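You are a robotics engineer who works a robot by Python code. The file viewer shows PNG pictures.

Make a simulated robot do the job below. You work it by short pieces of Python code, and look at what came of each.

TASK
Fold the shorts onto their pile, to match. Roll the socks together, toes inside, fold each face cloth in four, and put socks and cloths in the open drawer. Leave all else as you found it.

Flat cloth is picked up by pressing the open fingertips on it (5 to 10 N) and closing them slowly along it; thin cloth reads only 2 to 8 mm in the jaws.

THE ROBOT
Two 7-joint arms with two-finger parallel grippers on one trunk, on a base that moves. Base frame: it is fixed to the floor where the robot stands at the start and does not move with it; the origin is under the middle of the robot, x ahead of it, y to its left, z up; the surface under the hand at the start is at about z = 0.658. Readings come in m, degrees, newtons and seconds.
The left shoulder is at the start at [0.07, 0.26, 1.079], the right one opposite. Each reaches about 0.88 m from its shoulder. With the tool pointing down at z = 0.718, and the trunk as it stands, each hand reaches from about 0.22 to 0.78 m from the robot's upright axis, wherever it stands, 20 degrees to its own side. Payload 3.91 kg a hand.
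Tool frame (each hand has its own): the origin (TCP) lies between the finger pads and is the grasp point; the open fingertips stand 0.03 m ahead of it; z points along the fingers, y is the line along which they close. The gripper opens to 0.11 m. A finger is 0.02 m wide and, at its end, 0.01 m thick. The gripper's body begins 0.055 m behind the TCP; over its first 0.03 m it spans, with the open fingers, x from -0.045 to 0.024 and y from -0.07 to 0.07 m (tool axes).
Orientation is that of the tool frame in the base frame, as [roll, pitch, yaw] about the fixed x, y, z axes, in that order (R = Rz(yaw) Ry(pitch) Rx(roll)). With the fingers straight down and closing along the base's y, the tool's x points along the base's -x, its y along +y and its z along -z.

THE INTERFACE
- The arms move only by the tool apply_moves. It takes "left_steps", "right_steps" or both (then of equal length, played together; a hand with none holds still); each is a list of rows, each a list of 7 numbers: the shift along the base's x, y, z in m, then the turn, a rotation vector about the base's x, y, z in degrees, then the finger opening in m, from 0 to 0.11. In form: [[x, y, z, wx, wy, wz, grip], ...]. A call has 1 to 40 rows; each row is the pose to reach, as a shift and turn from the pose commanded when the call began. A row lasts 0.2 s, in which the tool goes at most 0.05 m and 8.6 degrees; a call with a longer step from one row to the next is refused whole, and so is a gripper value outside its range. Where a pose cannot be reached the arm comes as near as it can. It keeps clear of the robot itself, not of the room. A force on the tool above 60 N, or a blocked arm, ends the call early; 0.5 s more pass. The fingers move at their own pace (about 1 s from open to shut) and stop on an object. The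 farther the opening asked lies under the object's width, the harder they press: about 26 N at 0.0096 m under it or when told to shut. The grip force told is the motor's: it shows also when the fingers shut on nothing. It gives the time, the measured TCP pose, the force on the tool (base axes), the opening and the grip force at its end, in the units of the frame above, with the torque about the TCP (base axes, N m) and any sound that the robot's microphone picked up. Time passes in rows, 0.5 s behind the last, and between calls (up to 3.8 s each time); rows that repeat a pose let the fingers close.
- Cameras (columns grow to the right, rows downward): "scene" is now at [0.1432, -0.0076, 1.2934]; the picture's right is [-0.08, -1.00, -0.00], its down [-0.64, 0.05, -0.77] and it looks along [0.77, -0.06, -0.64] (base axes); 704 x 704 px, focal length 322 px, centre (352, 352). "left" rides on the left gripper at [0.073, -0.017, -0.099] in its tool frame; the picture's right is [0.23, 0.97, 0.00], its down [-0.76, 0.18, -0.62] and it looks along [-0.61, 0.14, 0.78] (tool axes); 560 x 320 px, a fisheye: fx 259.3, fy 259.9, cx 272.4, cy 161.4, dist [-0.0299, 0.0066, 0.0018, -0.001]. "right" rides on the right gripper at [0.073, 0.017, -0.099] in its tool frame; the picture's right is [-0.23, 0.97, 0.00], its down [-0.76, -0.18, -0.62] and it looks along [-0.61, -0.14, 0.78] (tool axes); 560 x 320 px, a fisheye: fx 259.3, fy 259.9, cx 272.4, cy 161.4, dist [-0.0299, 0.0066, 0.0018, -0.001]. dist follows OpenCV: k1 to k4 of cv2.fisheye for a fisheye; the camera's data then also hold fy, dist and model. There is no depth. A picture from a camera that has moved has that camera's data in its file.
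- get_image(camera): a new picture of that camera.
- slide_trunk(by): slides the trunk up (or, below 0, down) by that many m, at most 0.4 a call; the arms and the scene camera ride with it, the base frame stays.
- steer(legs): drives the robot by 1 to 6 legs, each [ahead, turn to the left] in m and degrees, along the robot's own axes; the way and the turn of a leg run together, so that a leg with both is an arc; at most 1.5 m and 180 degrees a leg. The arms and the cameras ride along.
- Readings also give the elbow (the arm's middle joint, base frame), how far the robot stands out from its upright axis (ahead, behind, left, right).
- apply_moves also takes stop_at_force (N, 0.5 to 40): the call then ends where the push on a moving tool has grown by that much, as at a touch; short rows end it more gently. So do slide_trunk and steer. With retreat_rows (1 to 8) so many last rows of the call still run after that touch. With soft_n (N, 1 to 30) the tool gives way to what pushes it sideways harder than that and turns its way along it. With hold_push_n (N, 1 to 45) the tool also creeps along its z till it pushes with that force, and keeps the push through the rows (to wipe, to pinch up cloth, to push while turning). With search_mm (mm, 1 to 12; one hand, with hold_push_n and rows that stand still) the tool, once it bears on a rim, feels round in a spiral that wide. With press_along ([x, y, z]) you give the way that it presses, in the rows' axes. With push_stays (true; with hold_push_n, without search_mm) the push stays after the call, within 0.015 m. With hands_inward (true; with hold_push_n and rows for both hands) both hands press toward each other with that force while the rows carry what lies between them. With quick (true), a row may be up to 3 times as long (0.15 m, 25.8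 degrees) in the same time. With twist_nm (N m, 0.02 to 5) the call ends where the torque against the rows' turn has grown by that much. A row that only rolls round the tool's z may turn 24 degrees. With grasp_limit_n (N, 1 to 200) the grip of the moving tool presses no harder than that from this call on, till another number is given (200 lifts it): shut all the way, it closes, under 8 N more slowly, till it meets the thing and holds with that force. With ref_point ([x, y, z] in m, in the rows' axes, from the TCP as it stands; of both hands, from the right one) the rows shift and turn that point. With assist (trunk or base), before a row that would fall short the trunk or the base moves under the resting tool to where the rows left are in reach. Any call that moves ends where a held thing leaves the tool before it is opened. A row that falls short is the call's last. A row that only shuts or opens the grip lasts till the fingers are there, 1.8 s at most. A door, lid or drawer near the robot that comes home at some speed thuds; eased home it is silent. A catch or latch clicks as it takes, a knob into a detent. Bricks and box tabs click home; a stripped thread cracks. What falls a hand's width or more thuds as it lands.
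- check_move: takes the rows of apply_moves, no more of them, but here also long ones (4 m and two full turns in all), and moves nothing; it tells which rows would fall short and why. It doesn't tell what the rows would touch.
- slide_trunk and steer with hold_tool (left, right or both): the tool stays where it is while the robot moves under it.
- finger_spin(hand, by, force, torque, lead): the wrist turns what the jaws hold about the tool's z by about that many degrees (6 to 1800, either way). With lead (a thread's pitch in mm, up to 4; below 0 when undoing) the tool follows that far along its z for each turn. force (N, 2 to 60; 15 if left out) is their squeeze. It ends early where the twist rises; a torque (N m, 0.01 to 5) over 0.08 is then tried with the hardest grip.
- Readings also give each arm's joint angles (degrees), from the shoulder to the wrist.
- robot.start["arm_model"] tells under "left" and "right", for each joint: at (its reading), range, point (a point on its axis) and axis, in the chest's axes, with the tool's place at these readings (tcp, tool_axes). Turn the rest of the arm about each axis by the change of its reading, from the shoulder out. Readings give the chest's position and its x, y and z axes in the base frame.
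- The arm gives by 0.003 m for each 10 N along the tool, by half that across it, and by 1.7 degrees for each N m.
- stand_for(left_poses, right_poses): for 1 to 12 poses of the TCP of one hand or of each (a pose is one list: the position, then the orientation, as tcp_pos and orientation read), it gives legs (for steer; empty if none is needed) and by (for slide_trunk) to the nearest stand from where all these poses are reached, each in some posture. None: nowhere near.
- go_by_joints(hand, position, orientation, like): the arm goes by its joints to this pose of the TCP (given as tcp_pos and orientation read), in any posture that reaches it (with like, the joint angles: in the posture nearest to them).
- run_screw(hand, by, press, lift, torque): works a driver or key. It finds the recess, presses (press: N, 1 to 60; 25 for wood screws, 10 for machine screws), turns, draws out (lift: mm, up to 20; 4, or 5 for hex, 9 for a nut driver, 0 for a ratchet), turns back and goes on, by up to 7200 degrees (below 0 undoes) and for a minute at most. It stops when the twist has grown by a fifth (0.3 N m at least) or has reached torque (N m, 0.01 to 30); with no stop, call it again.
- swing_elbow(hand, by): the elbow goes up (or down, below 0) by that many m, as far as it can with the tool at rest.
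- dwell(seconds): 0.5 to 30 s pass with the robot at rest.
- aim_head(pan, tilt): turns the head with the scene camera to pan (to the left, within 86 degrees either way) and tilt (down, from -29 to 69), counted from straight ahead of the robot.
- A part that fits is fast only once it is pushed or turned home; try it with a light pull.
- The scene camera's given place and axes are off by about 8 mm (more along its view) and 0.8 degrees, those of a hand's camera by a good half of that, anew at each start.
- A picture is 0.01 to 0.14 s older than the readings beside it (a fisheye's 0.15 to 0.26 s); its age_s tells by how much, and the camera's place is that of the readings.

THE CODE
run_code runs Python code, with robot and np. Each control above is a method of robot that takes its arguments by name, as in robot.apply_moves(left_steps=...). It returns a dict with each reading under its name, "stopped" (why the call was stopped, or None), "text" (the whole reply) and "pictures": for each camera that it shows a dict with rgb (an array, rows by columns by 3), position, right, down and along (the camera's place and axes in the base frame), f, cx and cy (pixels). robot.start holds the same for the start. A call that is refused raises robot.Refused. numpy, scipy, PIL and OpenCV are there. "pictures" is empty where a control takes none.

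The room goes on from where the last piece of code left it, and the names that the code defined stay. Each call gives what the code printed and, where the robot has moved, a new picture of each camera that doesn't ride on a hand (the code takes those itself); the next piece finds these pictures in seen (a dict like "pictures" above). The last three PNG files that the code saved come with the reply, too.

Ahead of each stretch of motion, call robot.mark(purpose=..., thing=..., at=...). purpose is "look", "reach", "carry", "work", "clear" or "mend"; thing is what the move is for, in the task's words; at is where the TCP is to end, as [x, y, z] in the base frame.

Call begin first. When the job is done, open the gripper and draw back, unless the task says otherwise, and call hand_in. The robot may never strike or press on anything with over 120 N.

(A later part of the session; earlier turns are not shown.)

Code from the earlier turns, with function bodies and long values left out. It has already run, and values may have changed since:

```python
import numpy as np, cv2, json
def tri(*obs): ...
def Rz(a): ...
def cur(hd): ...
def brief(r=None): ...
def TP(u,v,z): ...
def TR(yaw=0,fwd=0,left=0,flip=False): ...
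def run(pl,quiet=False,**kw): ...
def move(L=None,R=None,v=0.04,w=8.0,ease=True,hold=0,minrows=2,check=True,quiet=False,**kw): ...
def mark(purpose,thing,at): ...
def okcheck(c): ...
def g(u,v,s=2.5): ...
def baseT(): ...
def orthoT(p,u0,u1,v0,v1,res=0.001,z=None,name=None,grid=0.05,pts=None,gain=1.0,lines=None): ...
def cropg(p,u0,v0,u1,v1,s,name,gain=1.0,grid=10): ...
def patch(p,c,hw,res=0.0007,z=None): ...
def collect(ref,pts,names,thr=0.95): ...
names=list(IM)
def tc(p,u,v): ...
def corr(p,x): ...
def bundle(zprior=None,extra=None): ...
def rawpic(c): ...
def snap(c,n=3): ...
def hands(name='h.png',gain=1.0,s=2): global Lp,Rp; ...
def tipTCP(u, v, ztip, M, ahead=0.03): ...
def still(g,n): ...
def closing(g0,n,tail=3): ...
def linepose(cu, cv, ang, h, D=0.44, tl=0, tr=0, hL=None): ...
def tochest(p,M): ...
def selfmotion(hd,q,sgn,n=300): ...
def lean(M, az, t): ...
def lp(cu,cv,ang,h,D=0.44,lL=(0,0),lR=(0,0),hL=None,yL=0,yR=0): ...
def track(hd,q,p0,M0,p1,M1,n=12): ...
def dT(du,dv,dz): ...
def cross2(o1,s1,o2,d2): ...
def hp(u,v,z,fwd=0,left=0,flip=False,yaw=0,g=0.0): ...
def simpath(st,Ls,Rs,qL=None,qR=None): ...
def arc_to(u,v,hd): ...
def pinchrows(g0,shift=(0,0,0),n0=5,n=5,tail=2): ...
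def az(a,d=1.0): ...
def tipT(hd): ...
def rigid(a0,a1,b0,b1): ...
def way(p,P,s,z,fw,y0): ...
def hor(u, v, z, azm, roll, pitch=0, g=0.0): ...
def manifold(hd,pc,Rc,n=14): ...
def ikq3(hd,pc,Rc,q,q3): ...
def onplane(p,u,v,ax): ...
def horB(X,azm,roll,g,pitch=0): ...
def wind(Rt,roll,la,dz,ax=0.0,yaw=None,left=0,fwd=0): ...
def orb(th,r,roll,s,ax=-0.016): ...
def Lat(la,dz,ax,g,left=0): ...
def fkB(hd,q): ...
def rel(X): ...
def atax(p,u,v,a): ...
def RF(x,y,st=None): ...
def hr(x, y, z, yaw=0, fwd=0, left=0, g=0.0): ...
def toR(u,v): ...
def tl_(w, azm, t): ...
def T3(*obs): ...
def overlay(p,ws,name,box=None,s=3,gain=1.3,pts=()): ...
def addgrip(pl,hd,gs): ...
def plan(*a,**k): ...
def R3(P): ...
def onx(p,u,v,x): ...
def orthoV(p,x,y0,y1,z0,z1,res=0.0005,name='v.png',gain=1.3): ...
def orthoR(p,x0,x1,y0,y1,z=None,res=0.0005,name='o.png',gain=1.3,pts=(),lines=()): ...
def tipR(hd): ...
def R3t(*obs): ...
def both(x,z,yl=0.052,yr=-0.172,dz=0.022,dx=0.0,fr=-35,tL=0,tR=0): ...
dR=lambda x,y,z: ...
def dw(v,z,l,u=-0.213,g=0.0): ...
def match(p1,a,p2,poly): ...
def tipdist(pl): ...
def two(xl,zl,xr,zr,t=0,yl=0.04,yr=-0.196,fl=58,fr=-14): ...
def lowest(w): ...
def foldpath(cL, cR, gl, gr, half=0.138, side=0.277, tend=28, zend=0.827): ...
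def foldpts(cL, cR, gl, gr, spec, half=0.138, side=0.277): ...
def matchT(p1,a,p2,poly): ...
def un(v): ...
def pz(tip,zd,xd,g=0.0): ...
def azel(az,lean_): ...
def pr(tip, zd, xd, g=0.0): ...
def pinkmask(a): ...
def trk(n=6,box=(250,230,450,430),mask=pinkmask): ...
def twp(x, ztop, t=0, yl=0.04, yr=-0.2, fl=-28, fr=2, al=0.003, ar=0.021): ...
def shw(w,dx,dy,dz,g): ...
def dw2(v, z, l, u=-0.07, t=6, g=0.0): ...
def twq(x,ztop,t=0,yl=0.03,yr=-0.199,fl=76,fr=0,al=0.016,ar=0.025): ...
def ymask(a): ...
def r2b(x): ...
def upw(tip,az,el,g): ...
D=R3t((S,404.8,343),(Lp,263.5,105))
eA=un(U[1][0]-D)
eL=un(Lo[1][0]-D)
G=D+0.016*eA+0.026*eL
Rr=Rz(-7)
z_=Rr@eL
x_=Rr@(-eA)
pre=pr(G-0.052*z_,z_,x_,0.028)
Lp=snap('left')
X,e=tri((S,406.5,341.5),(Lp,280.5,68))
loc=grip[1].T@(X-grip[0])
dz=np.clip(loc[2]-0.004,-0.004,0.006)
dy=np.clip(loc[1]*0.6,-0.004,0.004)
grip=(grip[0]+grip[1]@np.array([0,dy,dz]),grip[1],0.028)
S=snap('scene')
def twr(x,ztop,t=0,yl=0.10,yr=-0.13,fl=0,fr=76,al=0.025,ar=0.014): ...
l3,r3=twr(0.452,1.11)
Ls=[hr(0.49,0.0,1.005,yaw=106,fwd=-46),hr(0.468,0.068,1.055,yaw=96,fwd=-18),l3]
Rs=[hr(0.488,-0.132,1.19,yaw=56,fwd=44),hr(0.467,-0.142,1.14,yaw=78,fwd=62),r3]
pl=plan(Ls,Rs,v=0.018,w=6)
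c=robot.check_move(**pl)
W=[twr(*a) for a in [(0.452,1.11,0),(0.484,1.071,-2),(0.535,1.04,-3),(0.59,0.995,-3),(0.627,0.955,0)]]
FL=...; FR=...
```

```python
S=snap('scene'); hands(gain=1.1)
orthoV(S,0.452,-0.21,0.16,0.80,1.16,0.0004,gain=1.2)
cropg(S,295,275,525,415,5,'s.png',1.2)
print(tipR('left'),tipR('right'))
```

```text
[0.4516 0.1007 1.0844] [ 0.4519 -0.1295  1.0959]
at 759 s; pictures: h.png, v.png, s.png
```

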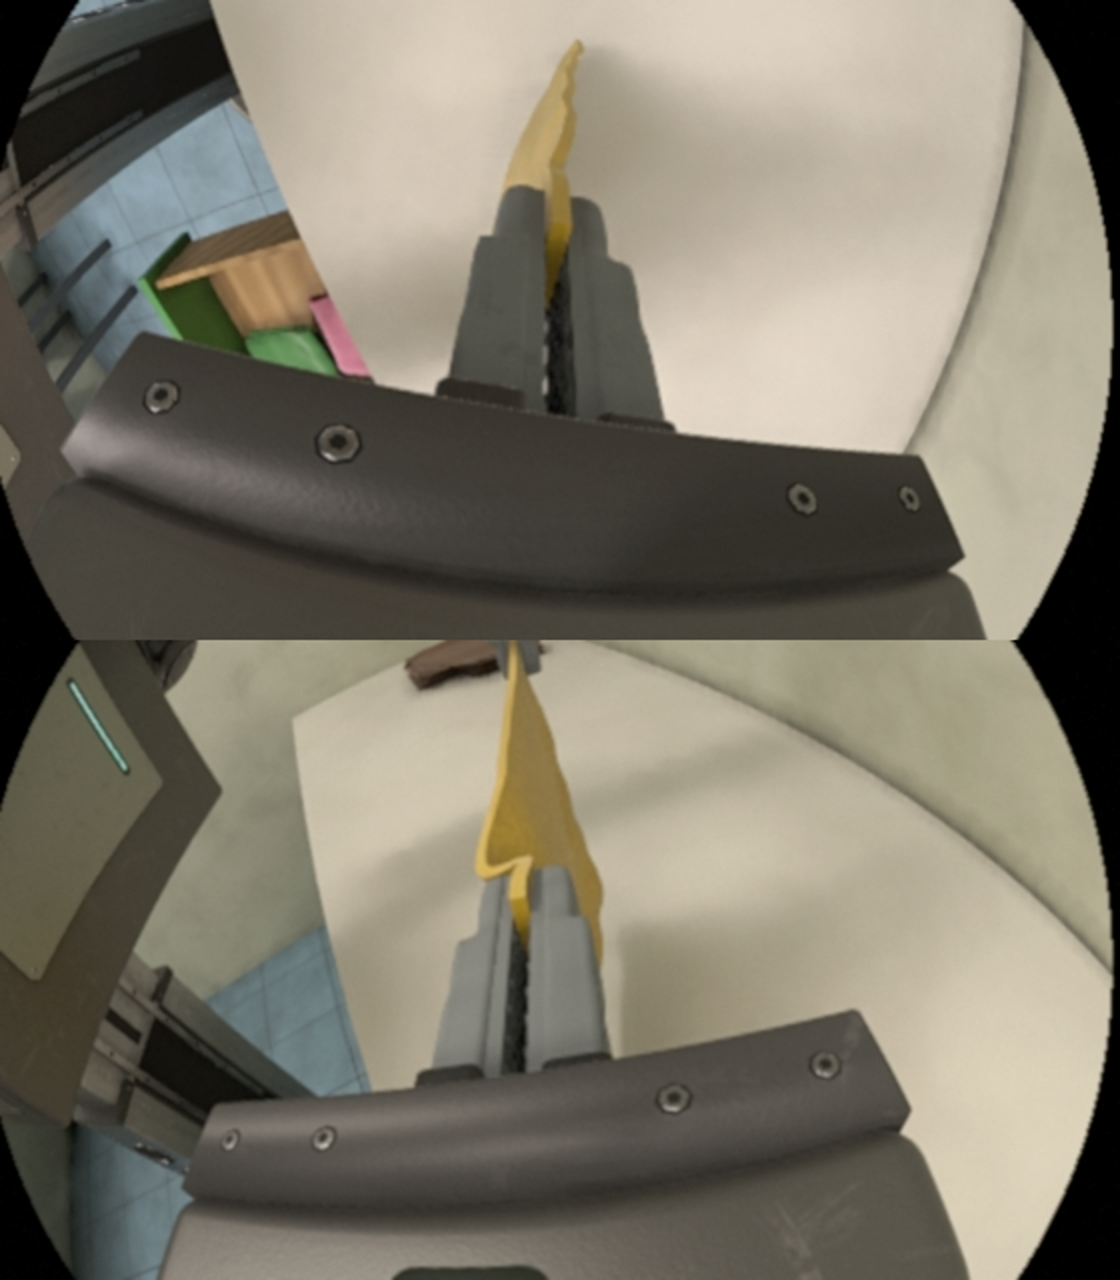

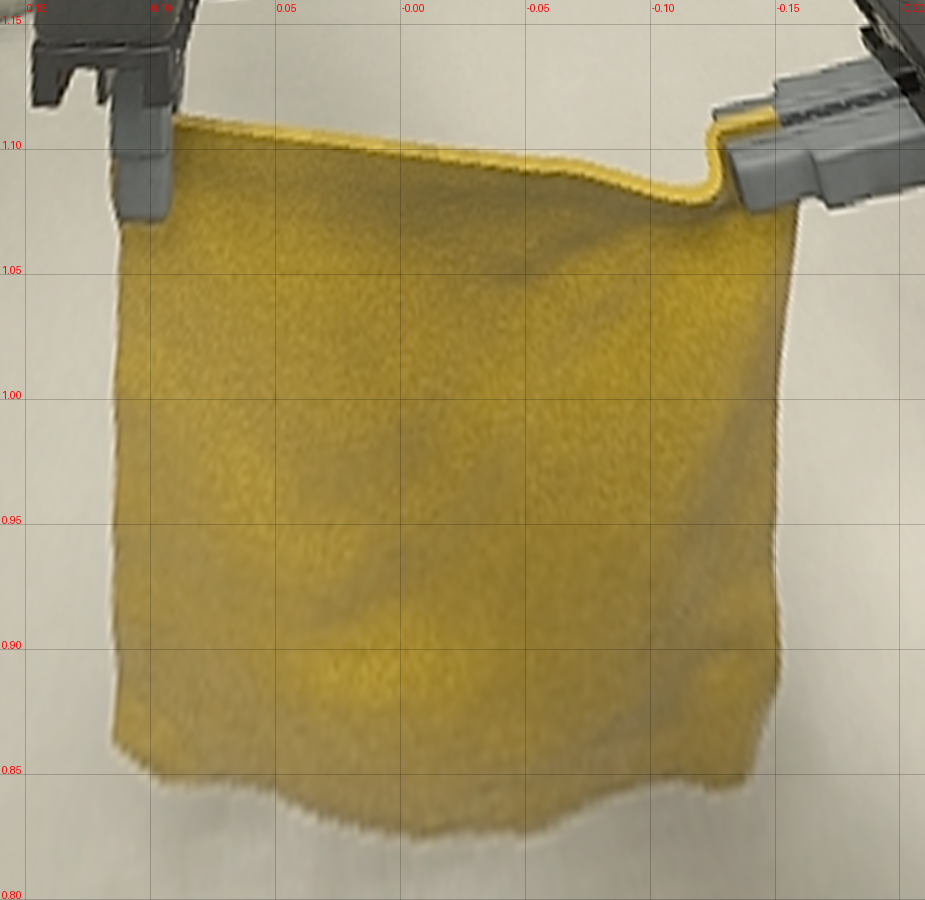

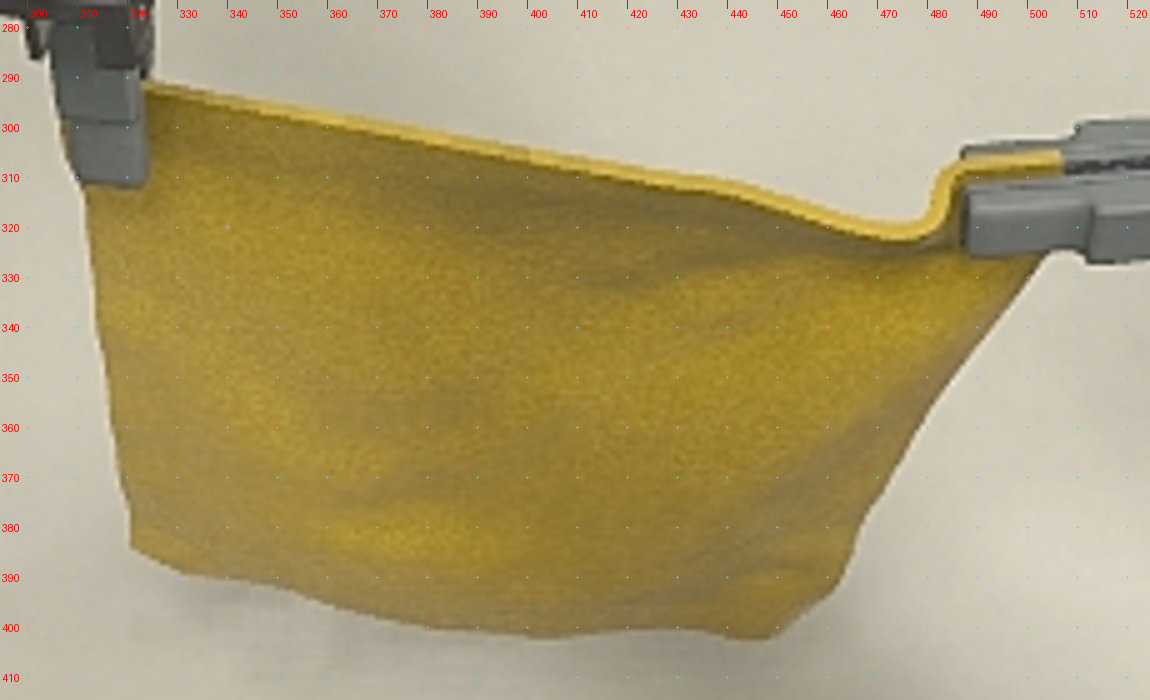

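```python
kw=dict(yl=0.107,yr=-0.134,fl=0,fr=80,al=0.028,ar=0.012)
W=[twr(*a,**kw) for a in [(0.452,1.10,0),(0.468,1.08,-1),(0.50,1.064,-2),(0.545,1.038,-3),(0.592,0.996,-3),(0.625,0.957,0)]]
W[-1]=twr(0.625,0.957,0,**{**kw,'fr':76})
pl=plan([w[0] for w in W],[w[1] for w in W],v=0.018); print(len(pl['left_steps']),tipdist(pl))
c=robot.check_move(**pl); print(c['text'][:400])
if okcheck(c):
    mark('work','yellow face cloth',W[-1][0][0]); r=run(pl)
    S=snap('scene'); orthoR(S,0.38,0.72,-0.22,0.18,z=0.803,res=0.0004); hands(gain=1.1)
```

```text
Traceback (most recent call last):
  File "code292", line 4, in twr
    return hr(x+al*s,yl,ztop-al*c,yaw=90,fwd=fl,left=-t),hr(x+ar*s,yr,ztop-ar*c,yaw=90,fwd=fr,left=-t)
           ~~^^^^^^^^^^^^^^^^^^^^^^^^^^^^^^^^^^^^^^^^^^^
  File "code97", line 5, in hr
    u,v=RF(x,y); return hp(u,v,z,fwd,left,True,baseT()[2]+yaw,g)
                        ~~^^^^^^^^^^^^^^^^^^^^^^^^^^^^^^^^^^^^^^
  File "code40", line 11, in hp
    M=TR(yaw,fwd,left,flip); return (tipTCP(u,v,z,M),M,g)
  File "code11", line 20, in TR
    def TR(yaw=0,fwd=0,left=0,flip=False): return Rz(np.degrees(TH))@toolR(yaw,fwd,left)@(FL if flip else np.eye(3))
                                                  ~~~~~~~~~~~~~~~~~~~~~~~~~~~~~~~~~~~~~~^^~~~~~~~~~~~~~~~~~~~~~~~~~~
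ValueError: setting an array element with a sequence. The requested array has an inhomogeneous shape after 2 dimensions. The detected shape was (4, 3) + inhomogeneous part.
at 759 s; pictures: none, as the robot has not moved
```

```python
FL=np.diag([-1.,-1.,1.])
l3,r3=twr(0.452,1.11)
for w,hd in((l3,'left'),(r3,'right')):
    c_=cur(hd); print(hd,np.round(w[0]-c_[0],4),np.degrees(np.arccos(np.clip((np.trace(w[1].T@c_[1])-1)/2,-1,1))).round(2))
import types
used=set()
for n,f in list(globals().items()):
    if isinstance(f,types.FunctionType) and f.__globals__ is globals():
        def names(co):
            s=set(co.co_names)
            for k in co.co_consts:
                if isinstance(k,types.CodeType): s|=names(k)
            return s
        used|={x for x in names(f.__code__) if x in globals()}
print({n:type(globals()[n]).__name__ for n in sorted(used) if not isinstance(globals()[n],(types.FunctionType,types.ModuleType))})
```

```text
left [-0.0001 -0.0009  0.0006] 0.24
right [-0.0003 -0.0004 -0.    ] 0.28
{'AZ': 'int', 'CAL': 'dict', 'FL': 'ndarray', 'GR': 'dict', 'IM': 'dict', 'Lp': 'dict', 'MD': 'dict', 'OBS': 'list', 'PchipInterpolator': 'type', 'Q0': 'dict', 'RD': 'ndarray', 'RT': 'ndarray', 'Rot': 'type', 'Rp': 'dict', 'Rt': 'tuple', 'Rt0': 'ndarray', 'Rt1': 'ndarray', 'ST': 'dict', 'Slerp': 'type', 'TH': 'float64', 'TO': 'ndarray', 'ZT': 'float', 'axd': 'ndarray', 'c_': 'tuple', 'lat': 'ndarray', 'line': 'str', 'rng': 'Generator', 'robot': 'Robot', 'tL': 'ndarray', 'th': 'float64', 'tiles': 'list', 'tipL': 'ndarray'}
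at 759 s; pictures: none, as the robot has not moved
```

```python
kw=dict(yl=0.107,yr=-0.134,fl=0,fr=80,al=0.028,ar=0.012)
W=[twr(*a,**kw) for a in [(0.452,1.10,0),(0.468,1.08,-1),(0.50,1.064,-2),(0.545,1.038,-3),(0.592,0.996,-3),(0.625,0.957,0)]]
W[-1]=twr(0.625,0.957,0,**{**kw,'fr':76})
pl=plan([w[0] for w in W],[w[1] for w in W],v=0.018); print(len(pl['left_steps']),tipdist(pl))
c=robot.check_move(**pl); print(c['text'][:400])
if okcheck(c):
    mark('work','yellow face cloth',W[-1][0][0]); r=run(pl)
    S=snap('scene'); orthoR(S,0.38,0.72,-0.22,0.18,z=0.803,res=0.0004); hands(gain=1.1)
```

```text
15 [0.237 0.243 0.242 0.242 0.242 0.242 0.242 0.242 0.242 0.242 0.242 0.242
 0.242 0.242 0.242]
every row is in reach
t 762.1 stopped: None | base T [-0.184  0.802] -24.9 chest z 1.2271 out [0.68, 0.28, 0.33, 0.54]
  left T [0.4271 0.6354 0.9584] [-179.8, 0.2, 55.4] F [-1.9, -2.0, 0.1] w 0.0032 gf 13.4 q [104, 3, -126, 68, -61, 27, 68] elb [0.32 0.84 1.3 ]
  right T [0.314  0.3926 0.9524] [-179.6, -76.1, 54.8] F [1.0, 2.5, 0.4] w 0.0032 gf 13.9 q [79, 36, -117, 68, 16, 54, -103] elb [-0.03  0.22  1.15]
  > left joints allow a turn about the tool's z of: [250.0, -110.0]
  > right joints allow a turn about the tool's z of: [340.0, -100.0]
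at 762 s; pictures: scene, o.png, h.png
```

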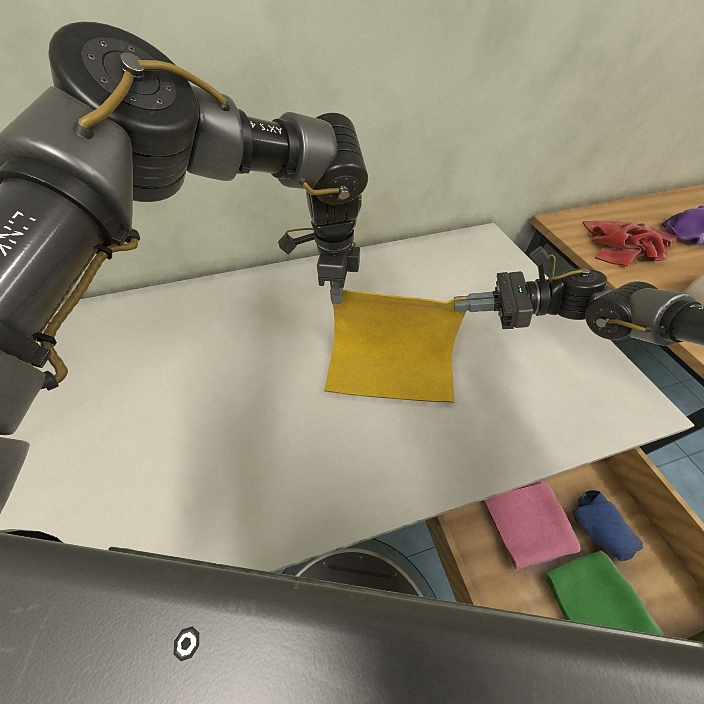

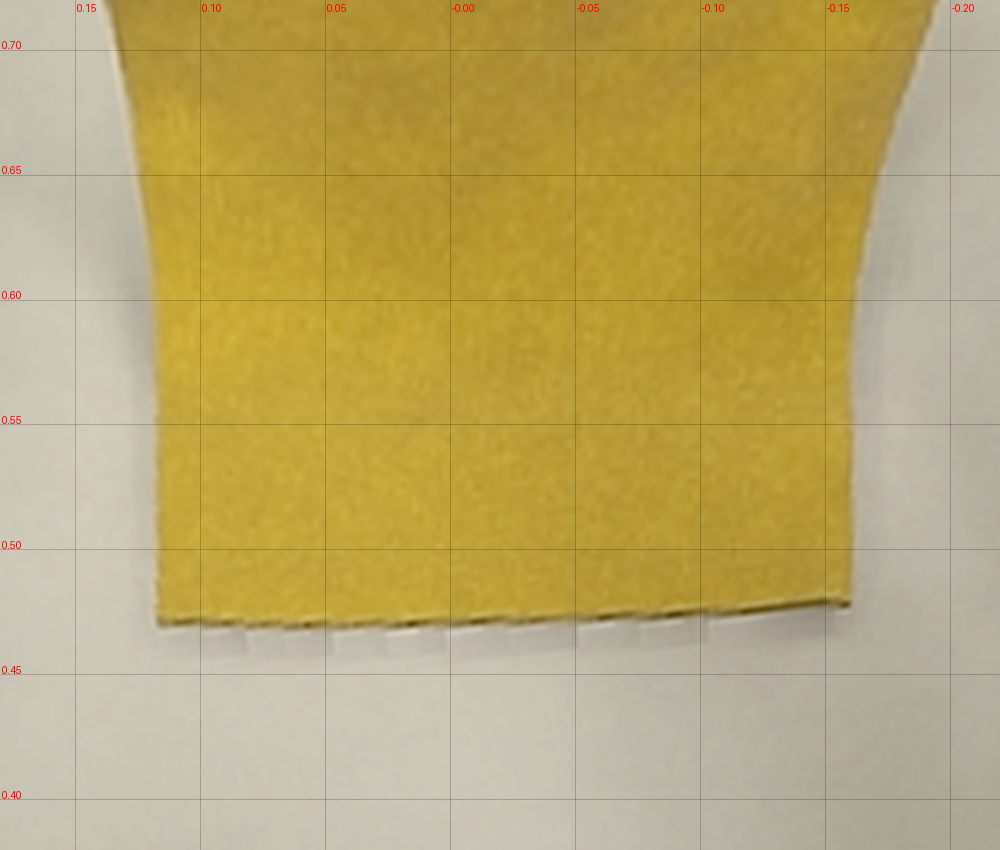

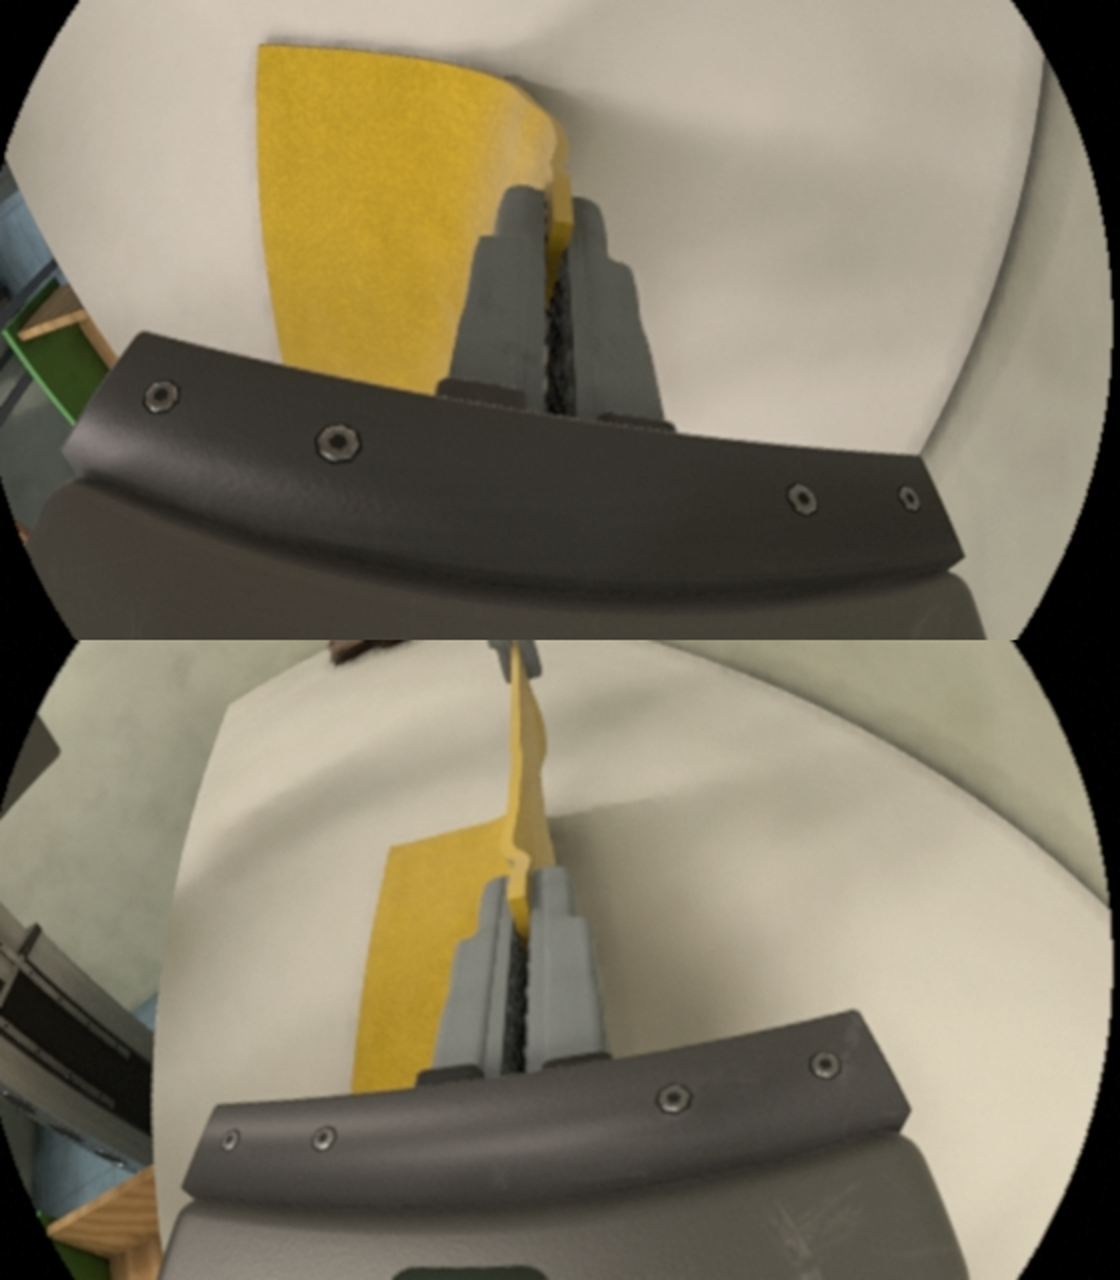

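```python
cL,cR=(0.470,0.117),(0.477,-0.160)
gl=(0.025,0.012,90,0,0); gr=(0.012,0.027,90,70,56)
Ls,Rs=foldpts(cL,cR,gl,gr,[(74,.90,2),(76,.77,4),(95,.72,10),(122,.74,18),(146,.78,24),('end',0.830,26)])
pl=plan(Ls,Rs,v=0.018); print(len(pl['left_steps']),tipdist(pl),lowest(Rs[-1]))
c=robot.check_move(**pl); print(c['text'][:600])
if okcheck(c):
    mark('work','yellow face cloth',Ls[-1][0]); r=run(pl)
    S=snap('scene'); hands(gain=1.1); orthoR(S,0.40,0.70,-0.22,0.18,z=0.808,res=0.0004)
    print(tipR('left'),tipR('right'))
```

```text
14 [0.239 0.238 0.238 0.238 0.238 0.238 0.238 0.238 0.238 0.238 0.238 0.238
 0.238 0.238] (array([ 0.423, -0.217,  0.826]), np.float64(0.809))
every row is in reach
t 765.4 stopped: None | base T [-0.184  0.802] -24.9 chest z 1.2278 out [0.54, 0.28, 0.36, 0.6]
  left T [0.3044 0.6909 0.8579] [154.0, -0.2, 56.5] F [-2.4, -3.4, -0.1] w 0.0032 gf 13.4 q [95, 6, -126, 114, -63, -34, 108] elb [0.34 0.86 1.24]
  right T [0.194  0.4529 0.8448] [138.7, -48.3, 89.8] F [1.9, 3.6, 0.7] w 0.0032 gf 13.7 q [76, 47, -125, 104, 7, 9, -149] elb [-0.1   0.19  1.14]
  > left joints allow a turn about the tool's z of: [280.0, -70.0]
  > right joints allow a turn about the tool's z of: [330.0, -30.0]
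[0.5033 0.1053 0.8309] [ 0.4969 -0.1324  0.8298]
at 765 s; pictures: scene, h.png, o.png
```

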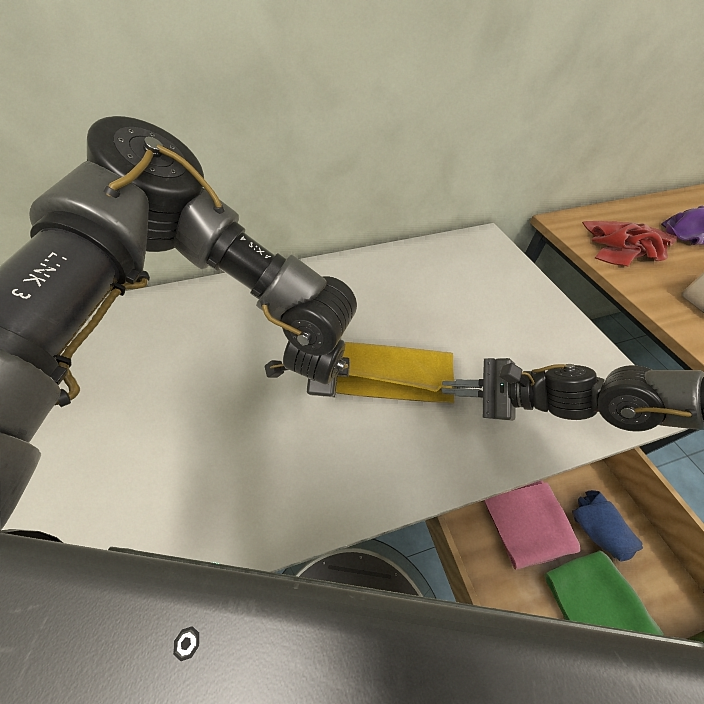

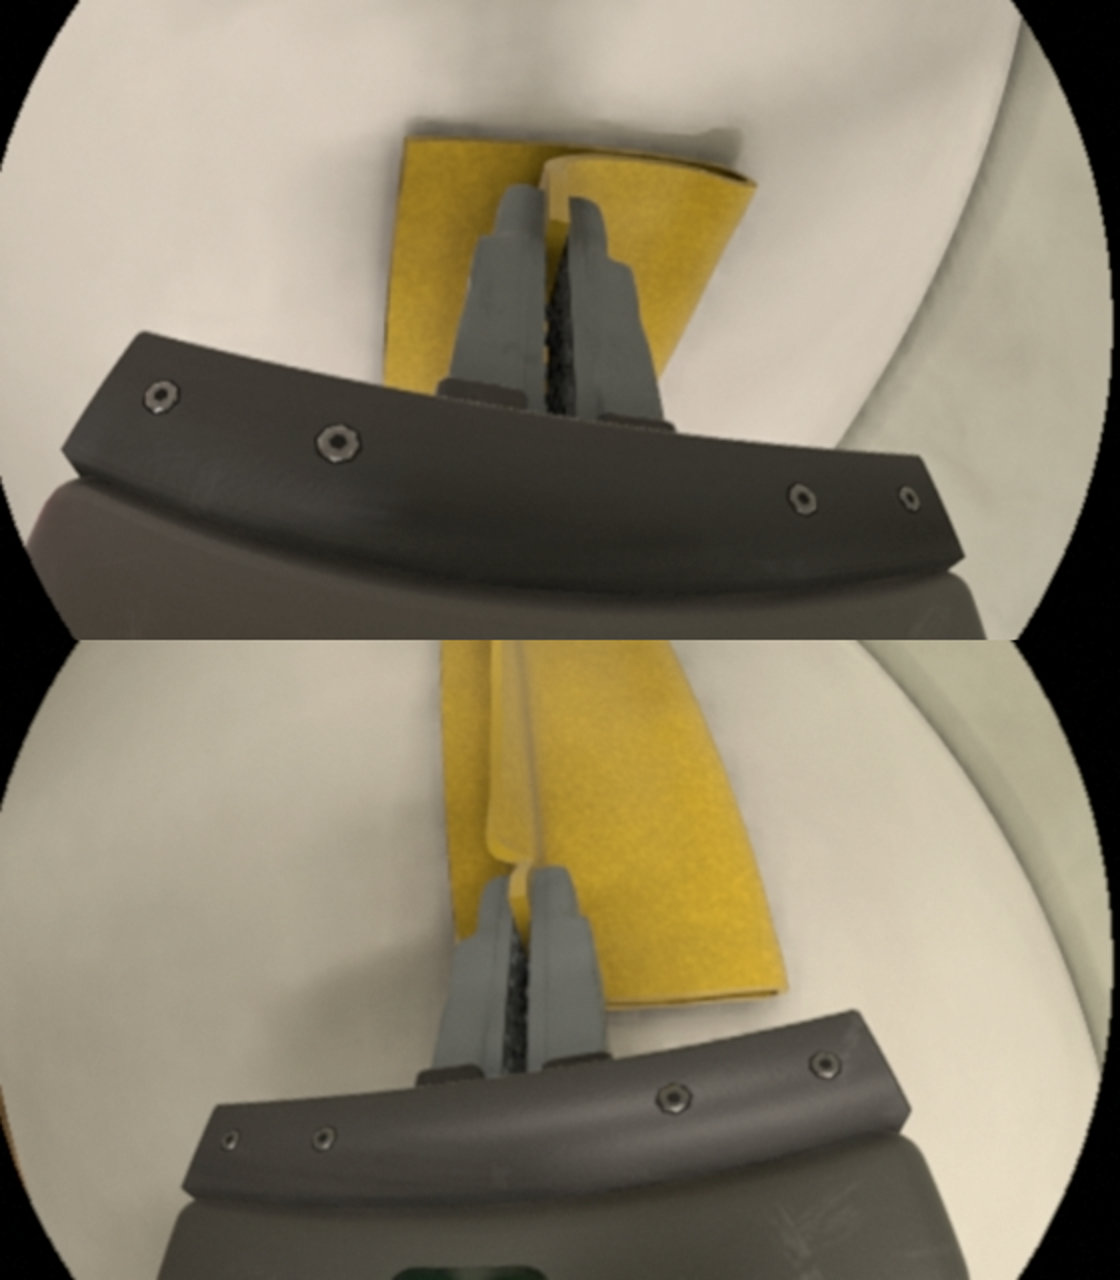

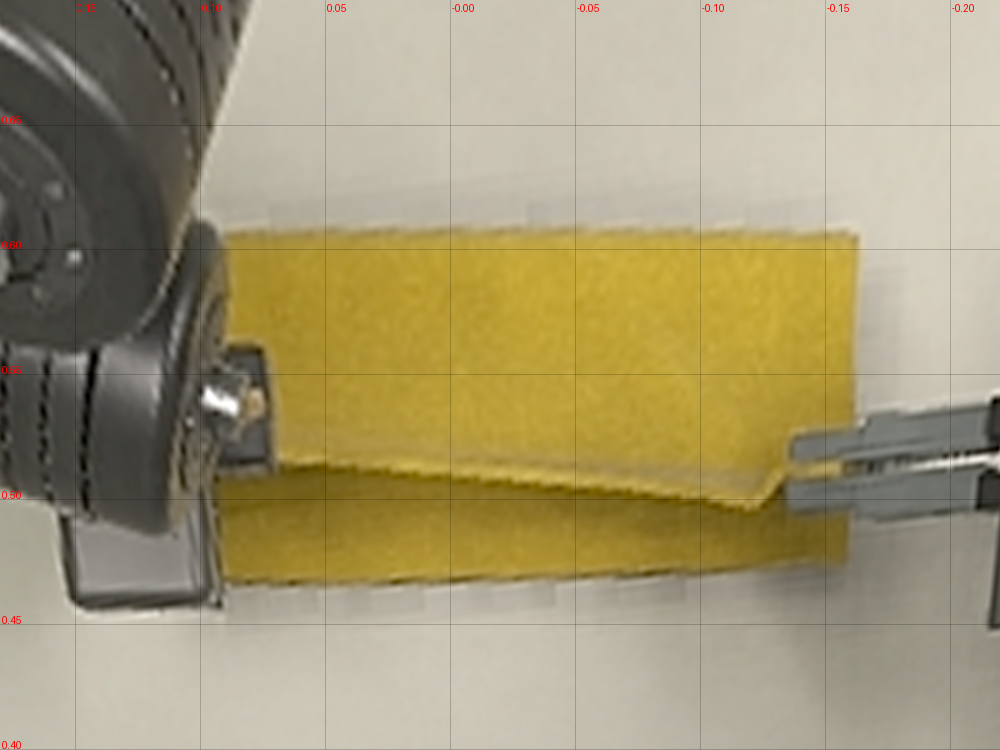

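```python
l0,r0=Ls[-1],Rs[-1]
mark('clear','yellow face cloth',l0[0]+dR(-0.03,0.05,0.05))
pl=dict(left_steps=[[0,0,0,0,0,0,0.024]],right_steps=[[0,0,0,0,0,0,0.024]])
p2=plan([shw(l0,-0.018,0.008,0.0,0.024),shw(l0,-0.032,0.03,0.012,0.024),shw(l0,-0.035,0.055,0.055,0.024)],
        [shw(r0,-0.010,-0.018,0.003,0.024),shw(r0,-0.018,-0.04,0.016,0.024),shw(r0,-0.018,-0.055,0.06,0.024)],v=0.014)
for k in pl: pl[k]+= [r_[:6]+[0.024] for r_ in p2[k]]
c=robot.check_move(**pl); print(len(pl['left_steps']),c['text'][:300])
r=run(pl)
S=snap('scene'); orthoR(S,0.40,0.70,-0.22,0.18,z=0.806,res=0.0004); hands(gain=1.1)
```

```text
10 every row is in reach
t 768.2 stopped: None | base T [-0.184  0.802] -24.9 chest z 1.2277 out [0.52, 0.28, 0.4, 0.65]
  left T [0.2958 0.757  0.9119] [154.0, -0.2, 56.9] F [-0.4, -0.1, 0.0] w 0.0241 gf 0.1 q [102, 13, -126, 131, -68, -35, 117] elb [0.35 0.91 1.29]
  right T [0.1525 0.4091 0.9052] [138.7, -48.2, 89.9] F [-0.5, 0.4, 0.1] w 0.0241 gf 0.1 q [83, 60, -123, 112, -2, 13, -150] elb [-0.17  0.16  1.18]
  > left joints allow a turn about the tool's z of: [280.0, -50.0]
  > right joints allow a turn about the tool's z of: [320.0, -20.0]
at 768 s; pictures: scene, o.png, h.png
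```

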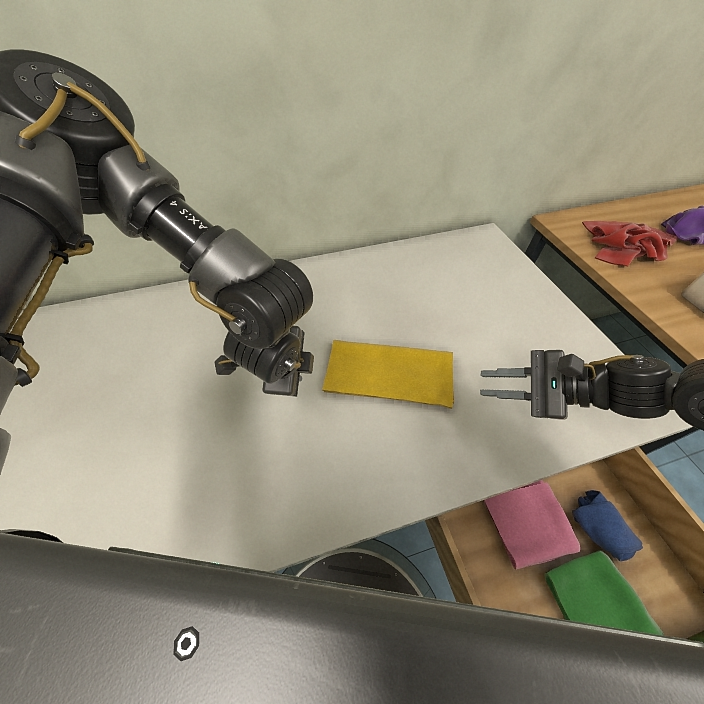

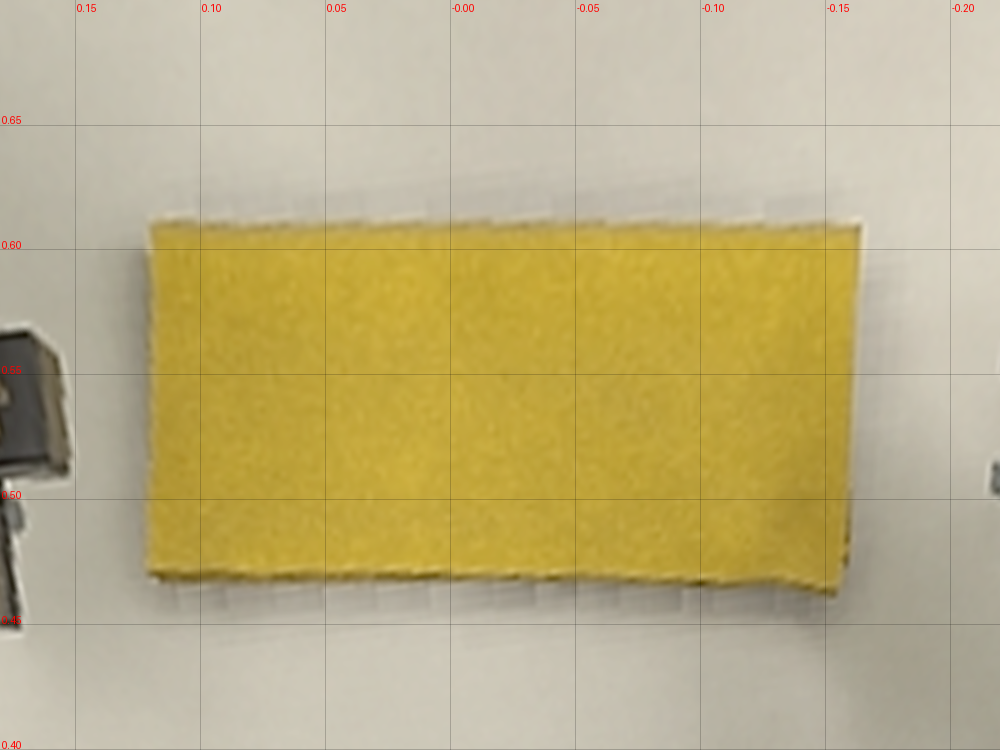

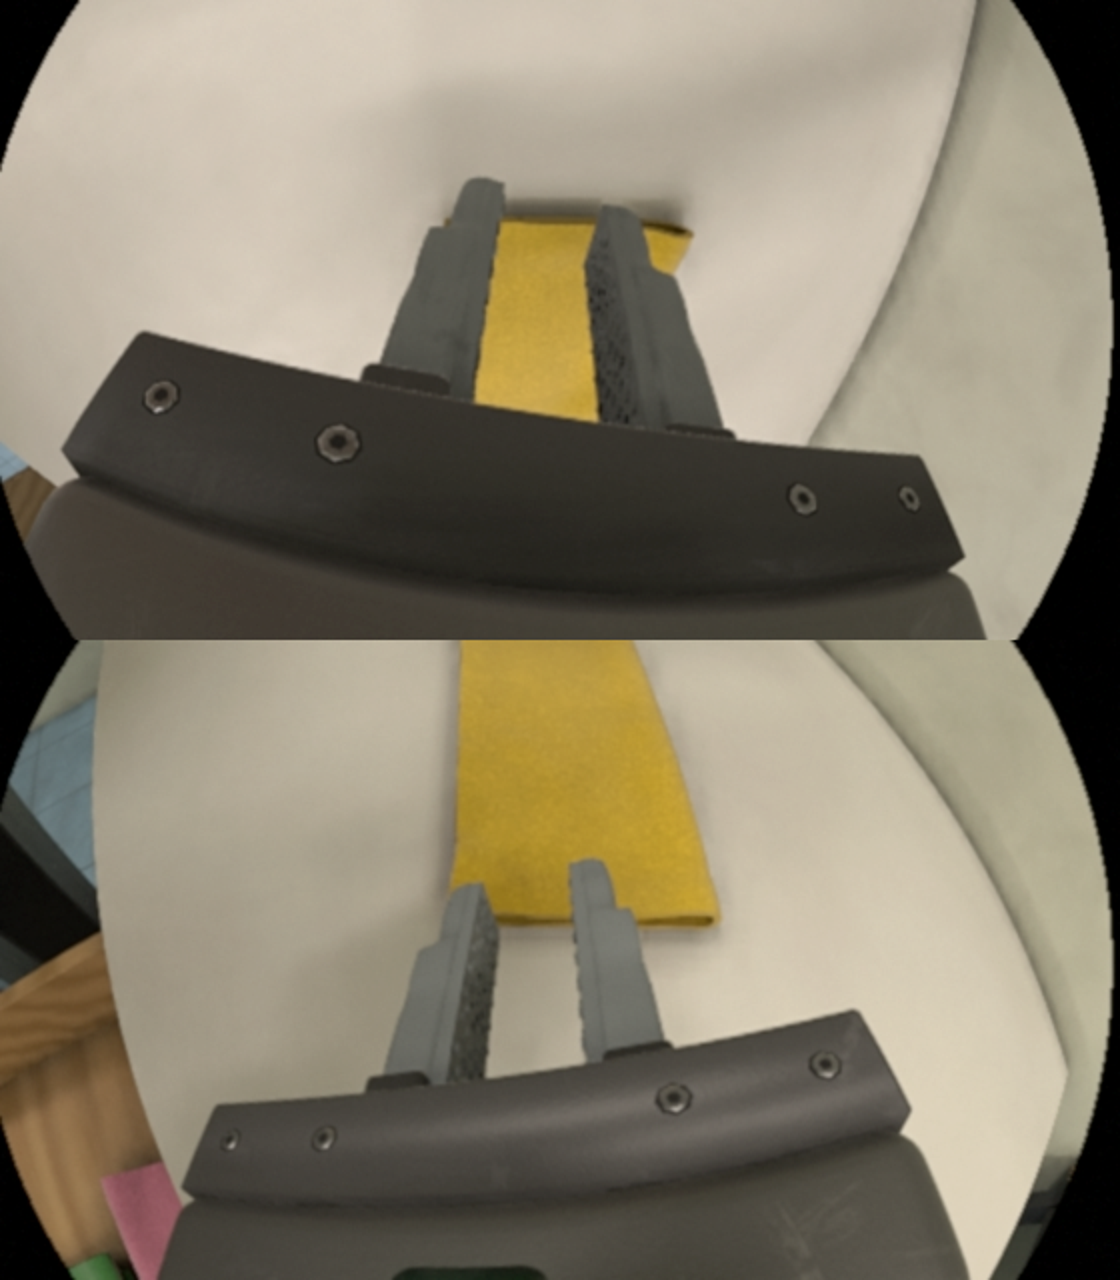

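```python
cx,cy=0.537,-0.0195
Rs=[hr(0.50,-0.12,0.905,yaw=52,fwd=24,left=6,g=0.05),hr(cx,cy-0.003,0.86,yaw=3,fwd=1,g=0.076),hr(cx,cy,0.815,yaw=-0.3,g=0.076)]
Ls=[hr(0.475,0.20,0.92,yaw=87,fwd=-5,left=-18,g=0.024),hr(0.48,0.23,0.945,yaw=83,fwd=-9,left=-10,g=0.024),hr(0.48,0.235,0.95,yaw=82,fwd=-10,left=-9,g=0.024)]
mark('reach','yellow face cloth',Rs[-1][0])
r=move(Ls,Rs,v=0.03)
S=snap('scene'); hands(gain=1.1); cropg(S,305,290,475,420,6,'s.png',1.2)
print(tipR('right'))
```

```text
t 772.4 stopped: None | base T [-0.184  0.802] -24.9 chest z 1.2273 out [0.64, 0.28, 0.58, 0.32]
  left T [0.3497 0.8202 0.9791] [170.9, 10.0, 45.5] F [0.0, 0.3, -0.1] w 0.0241 gf 0.0 q [111, 43, -120, 122, -56, 0, 68] elb [0.35 1.1  1.32]
  right T [0.2947 0.5589 0.8448] [179.8, 0.4, -35.3] F [-0.3, 0.2, 0.1] w 0.0759 gf 0.0 q [91, -4, -120, 75, -62, 9, -9] elb [0.13 0.42 1.22]
  > left joints allow a turn about the tool's z of: [240.0, -100.0]
  > right joints allow a turn about the tool's z of: [190.0, -180.0]
[ 0.5367 -0.0191  0.8148]
at 772 s; pictures: scene, h.png, s.png
```

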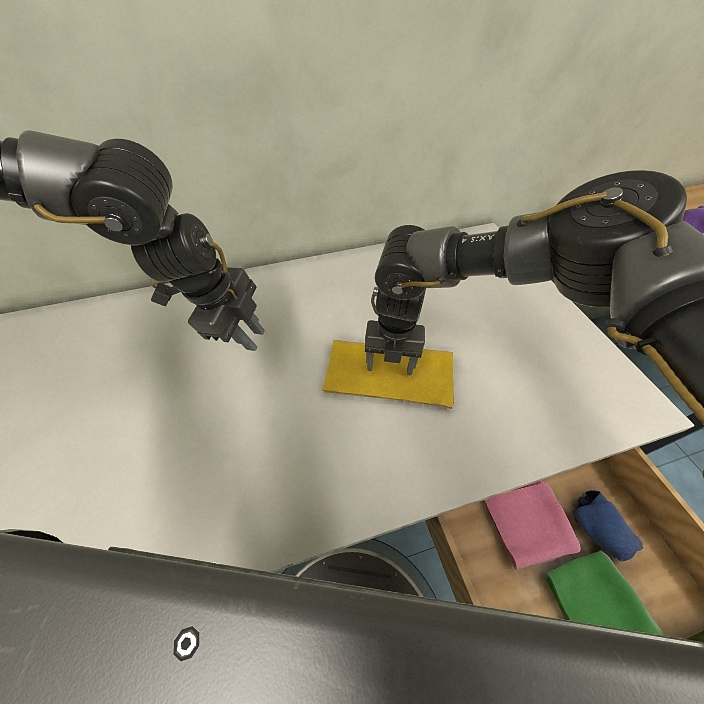

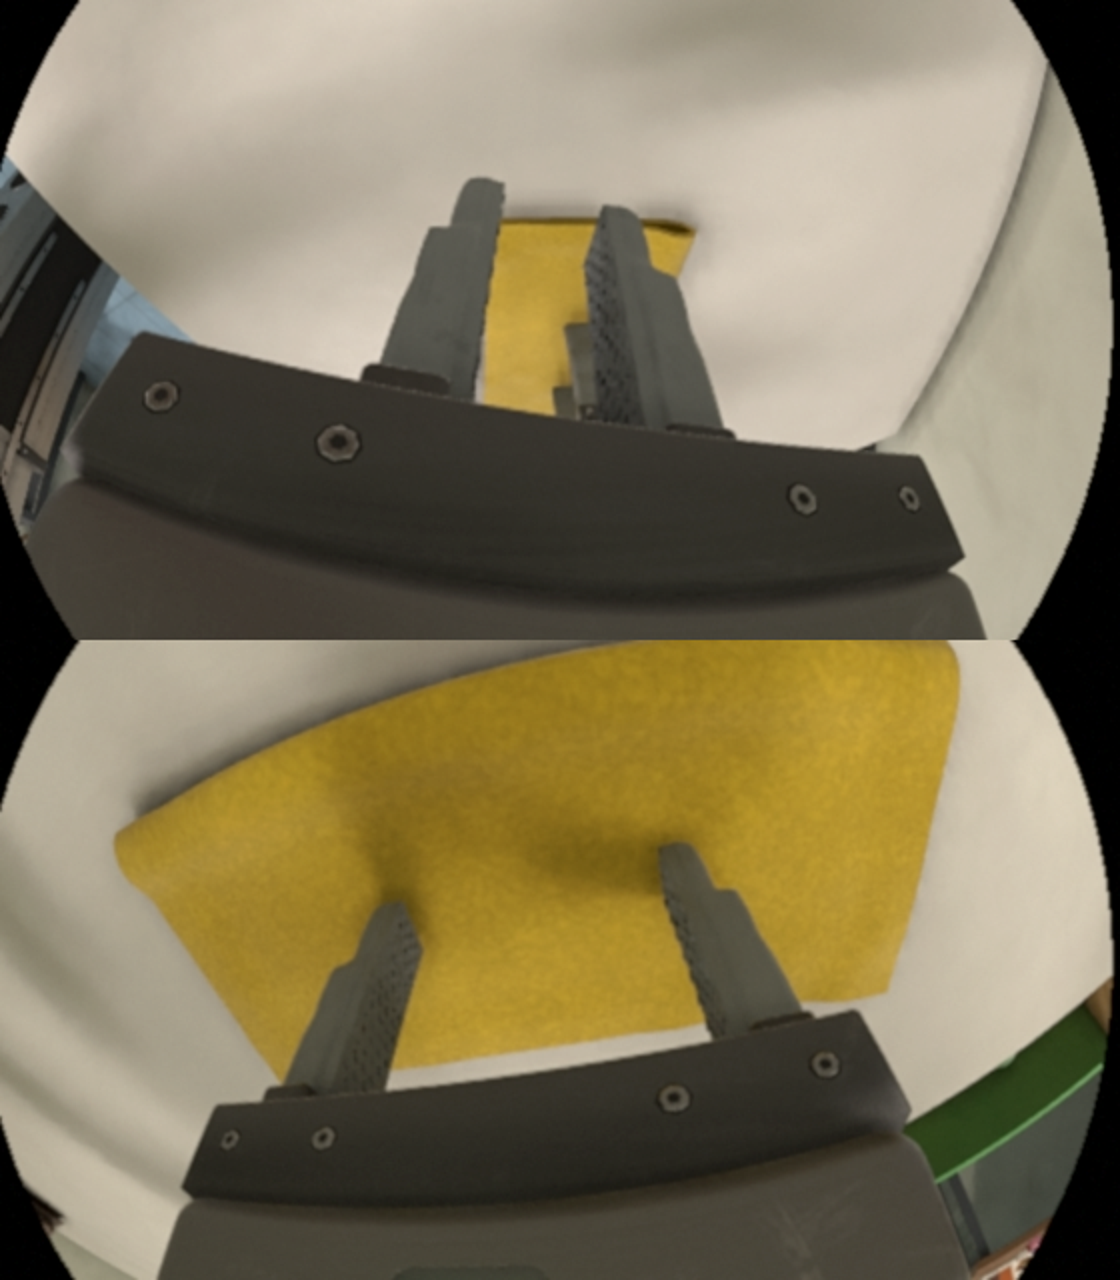

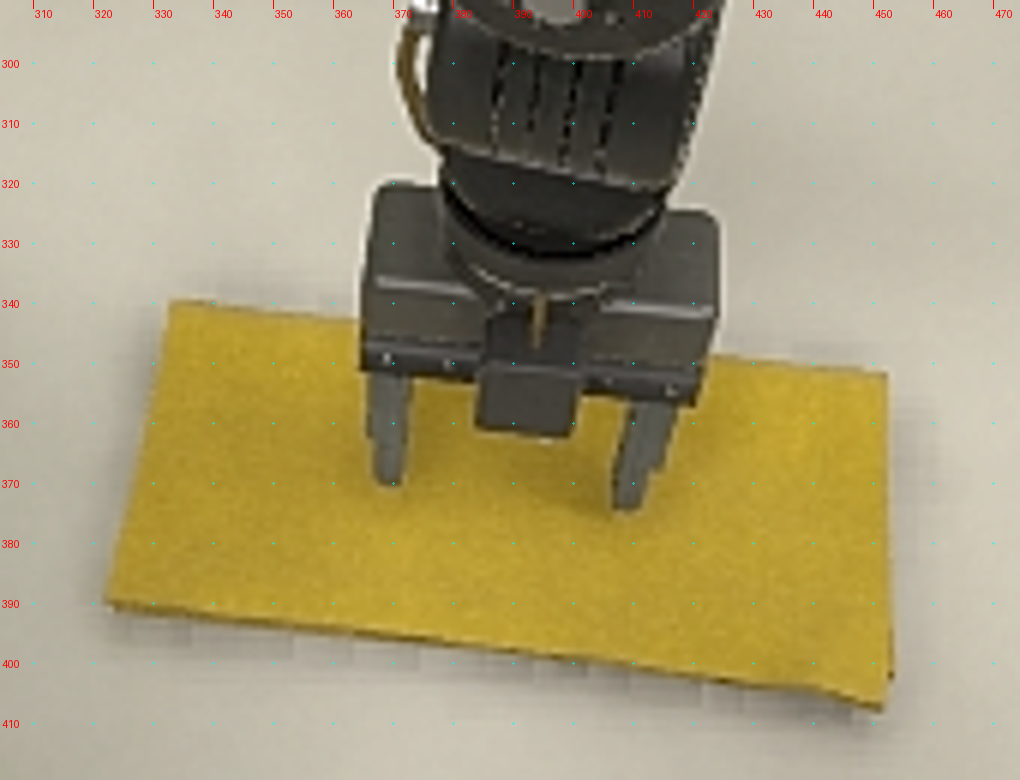

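```python
mark('work','yellow face cloth',cur('right')[0])
rows=still(0.076,5)+[[0,0,0,0,0,0,float(g)] for g in np.linspace(0.076,0.028,9)[1:]]
r=run(dict(right_steps=rows),hold_push_n=6)
S=snap('scene'); Rp=snap('right'); cropg(S,320,320,460,425,8,'s.png',1.2); cropg(Rp,150,0,380,220,4,'r.png',1.0)
print(tipR('right'))
```

```text
t 776.3 stopped: None | base T [-0.184  0.802] -24.9 chest z 1.2273 out [0.64, 0.28, 0.58, 0.32]
  left T [0.3493 0.8202 0.9793] [170.9, 9.9, 45.6] F [-0.1, 0.1, 0.0] w 0.0241 gf 0.0 q [111, 43, -120, 122, -56, 0, 68] elb [0.35 1.1  1.32]
  right T [0.2951 0.5594 0.8369] [180.0, 0.2, -35.2] F [0.4, -0.4, 5.9] w 0.0283 gf 1.8 q [90, -4, -120, 74, -61, 8, -10] elb [0.13 0.42 1.21]
  > right joints allow a turn about the tool's z of: [190.0, -180.0]
[ 0.537  -0.0183  0.8069]
at 776 s; pictures: scene, s.png, r.png
```

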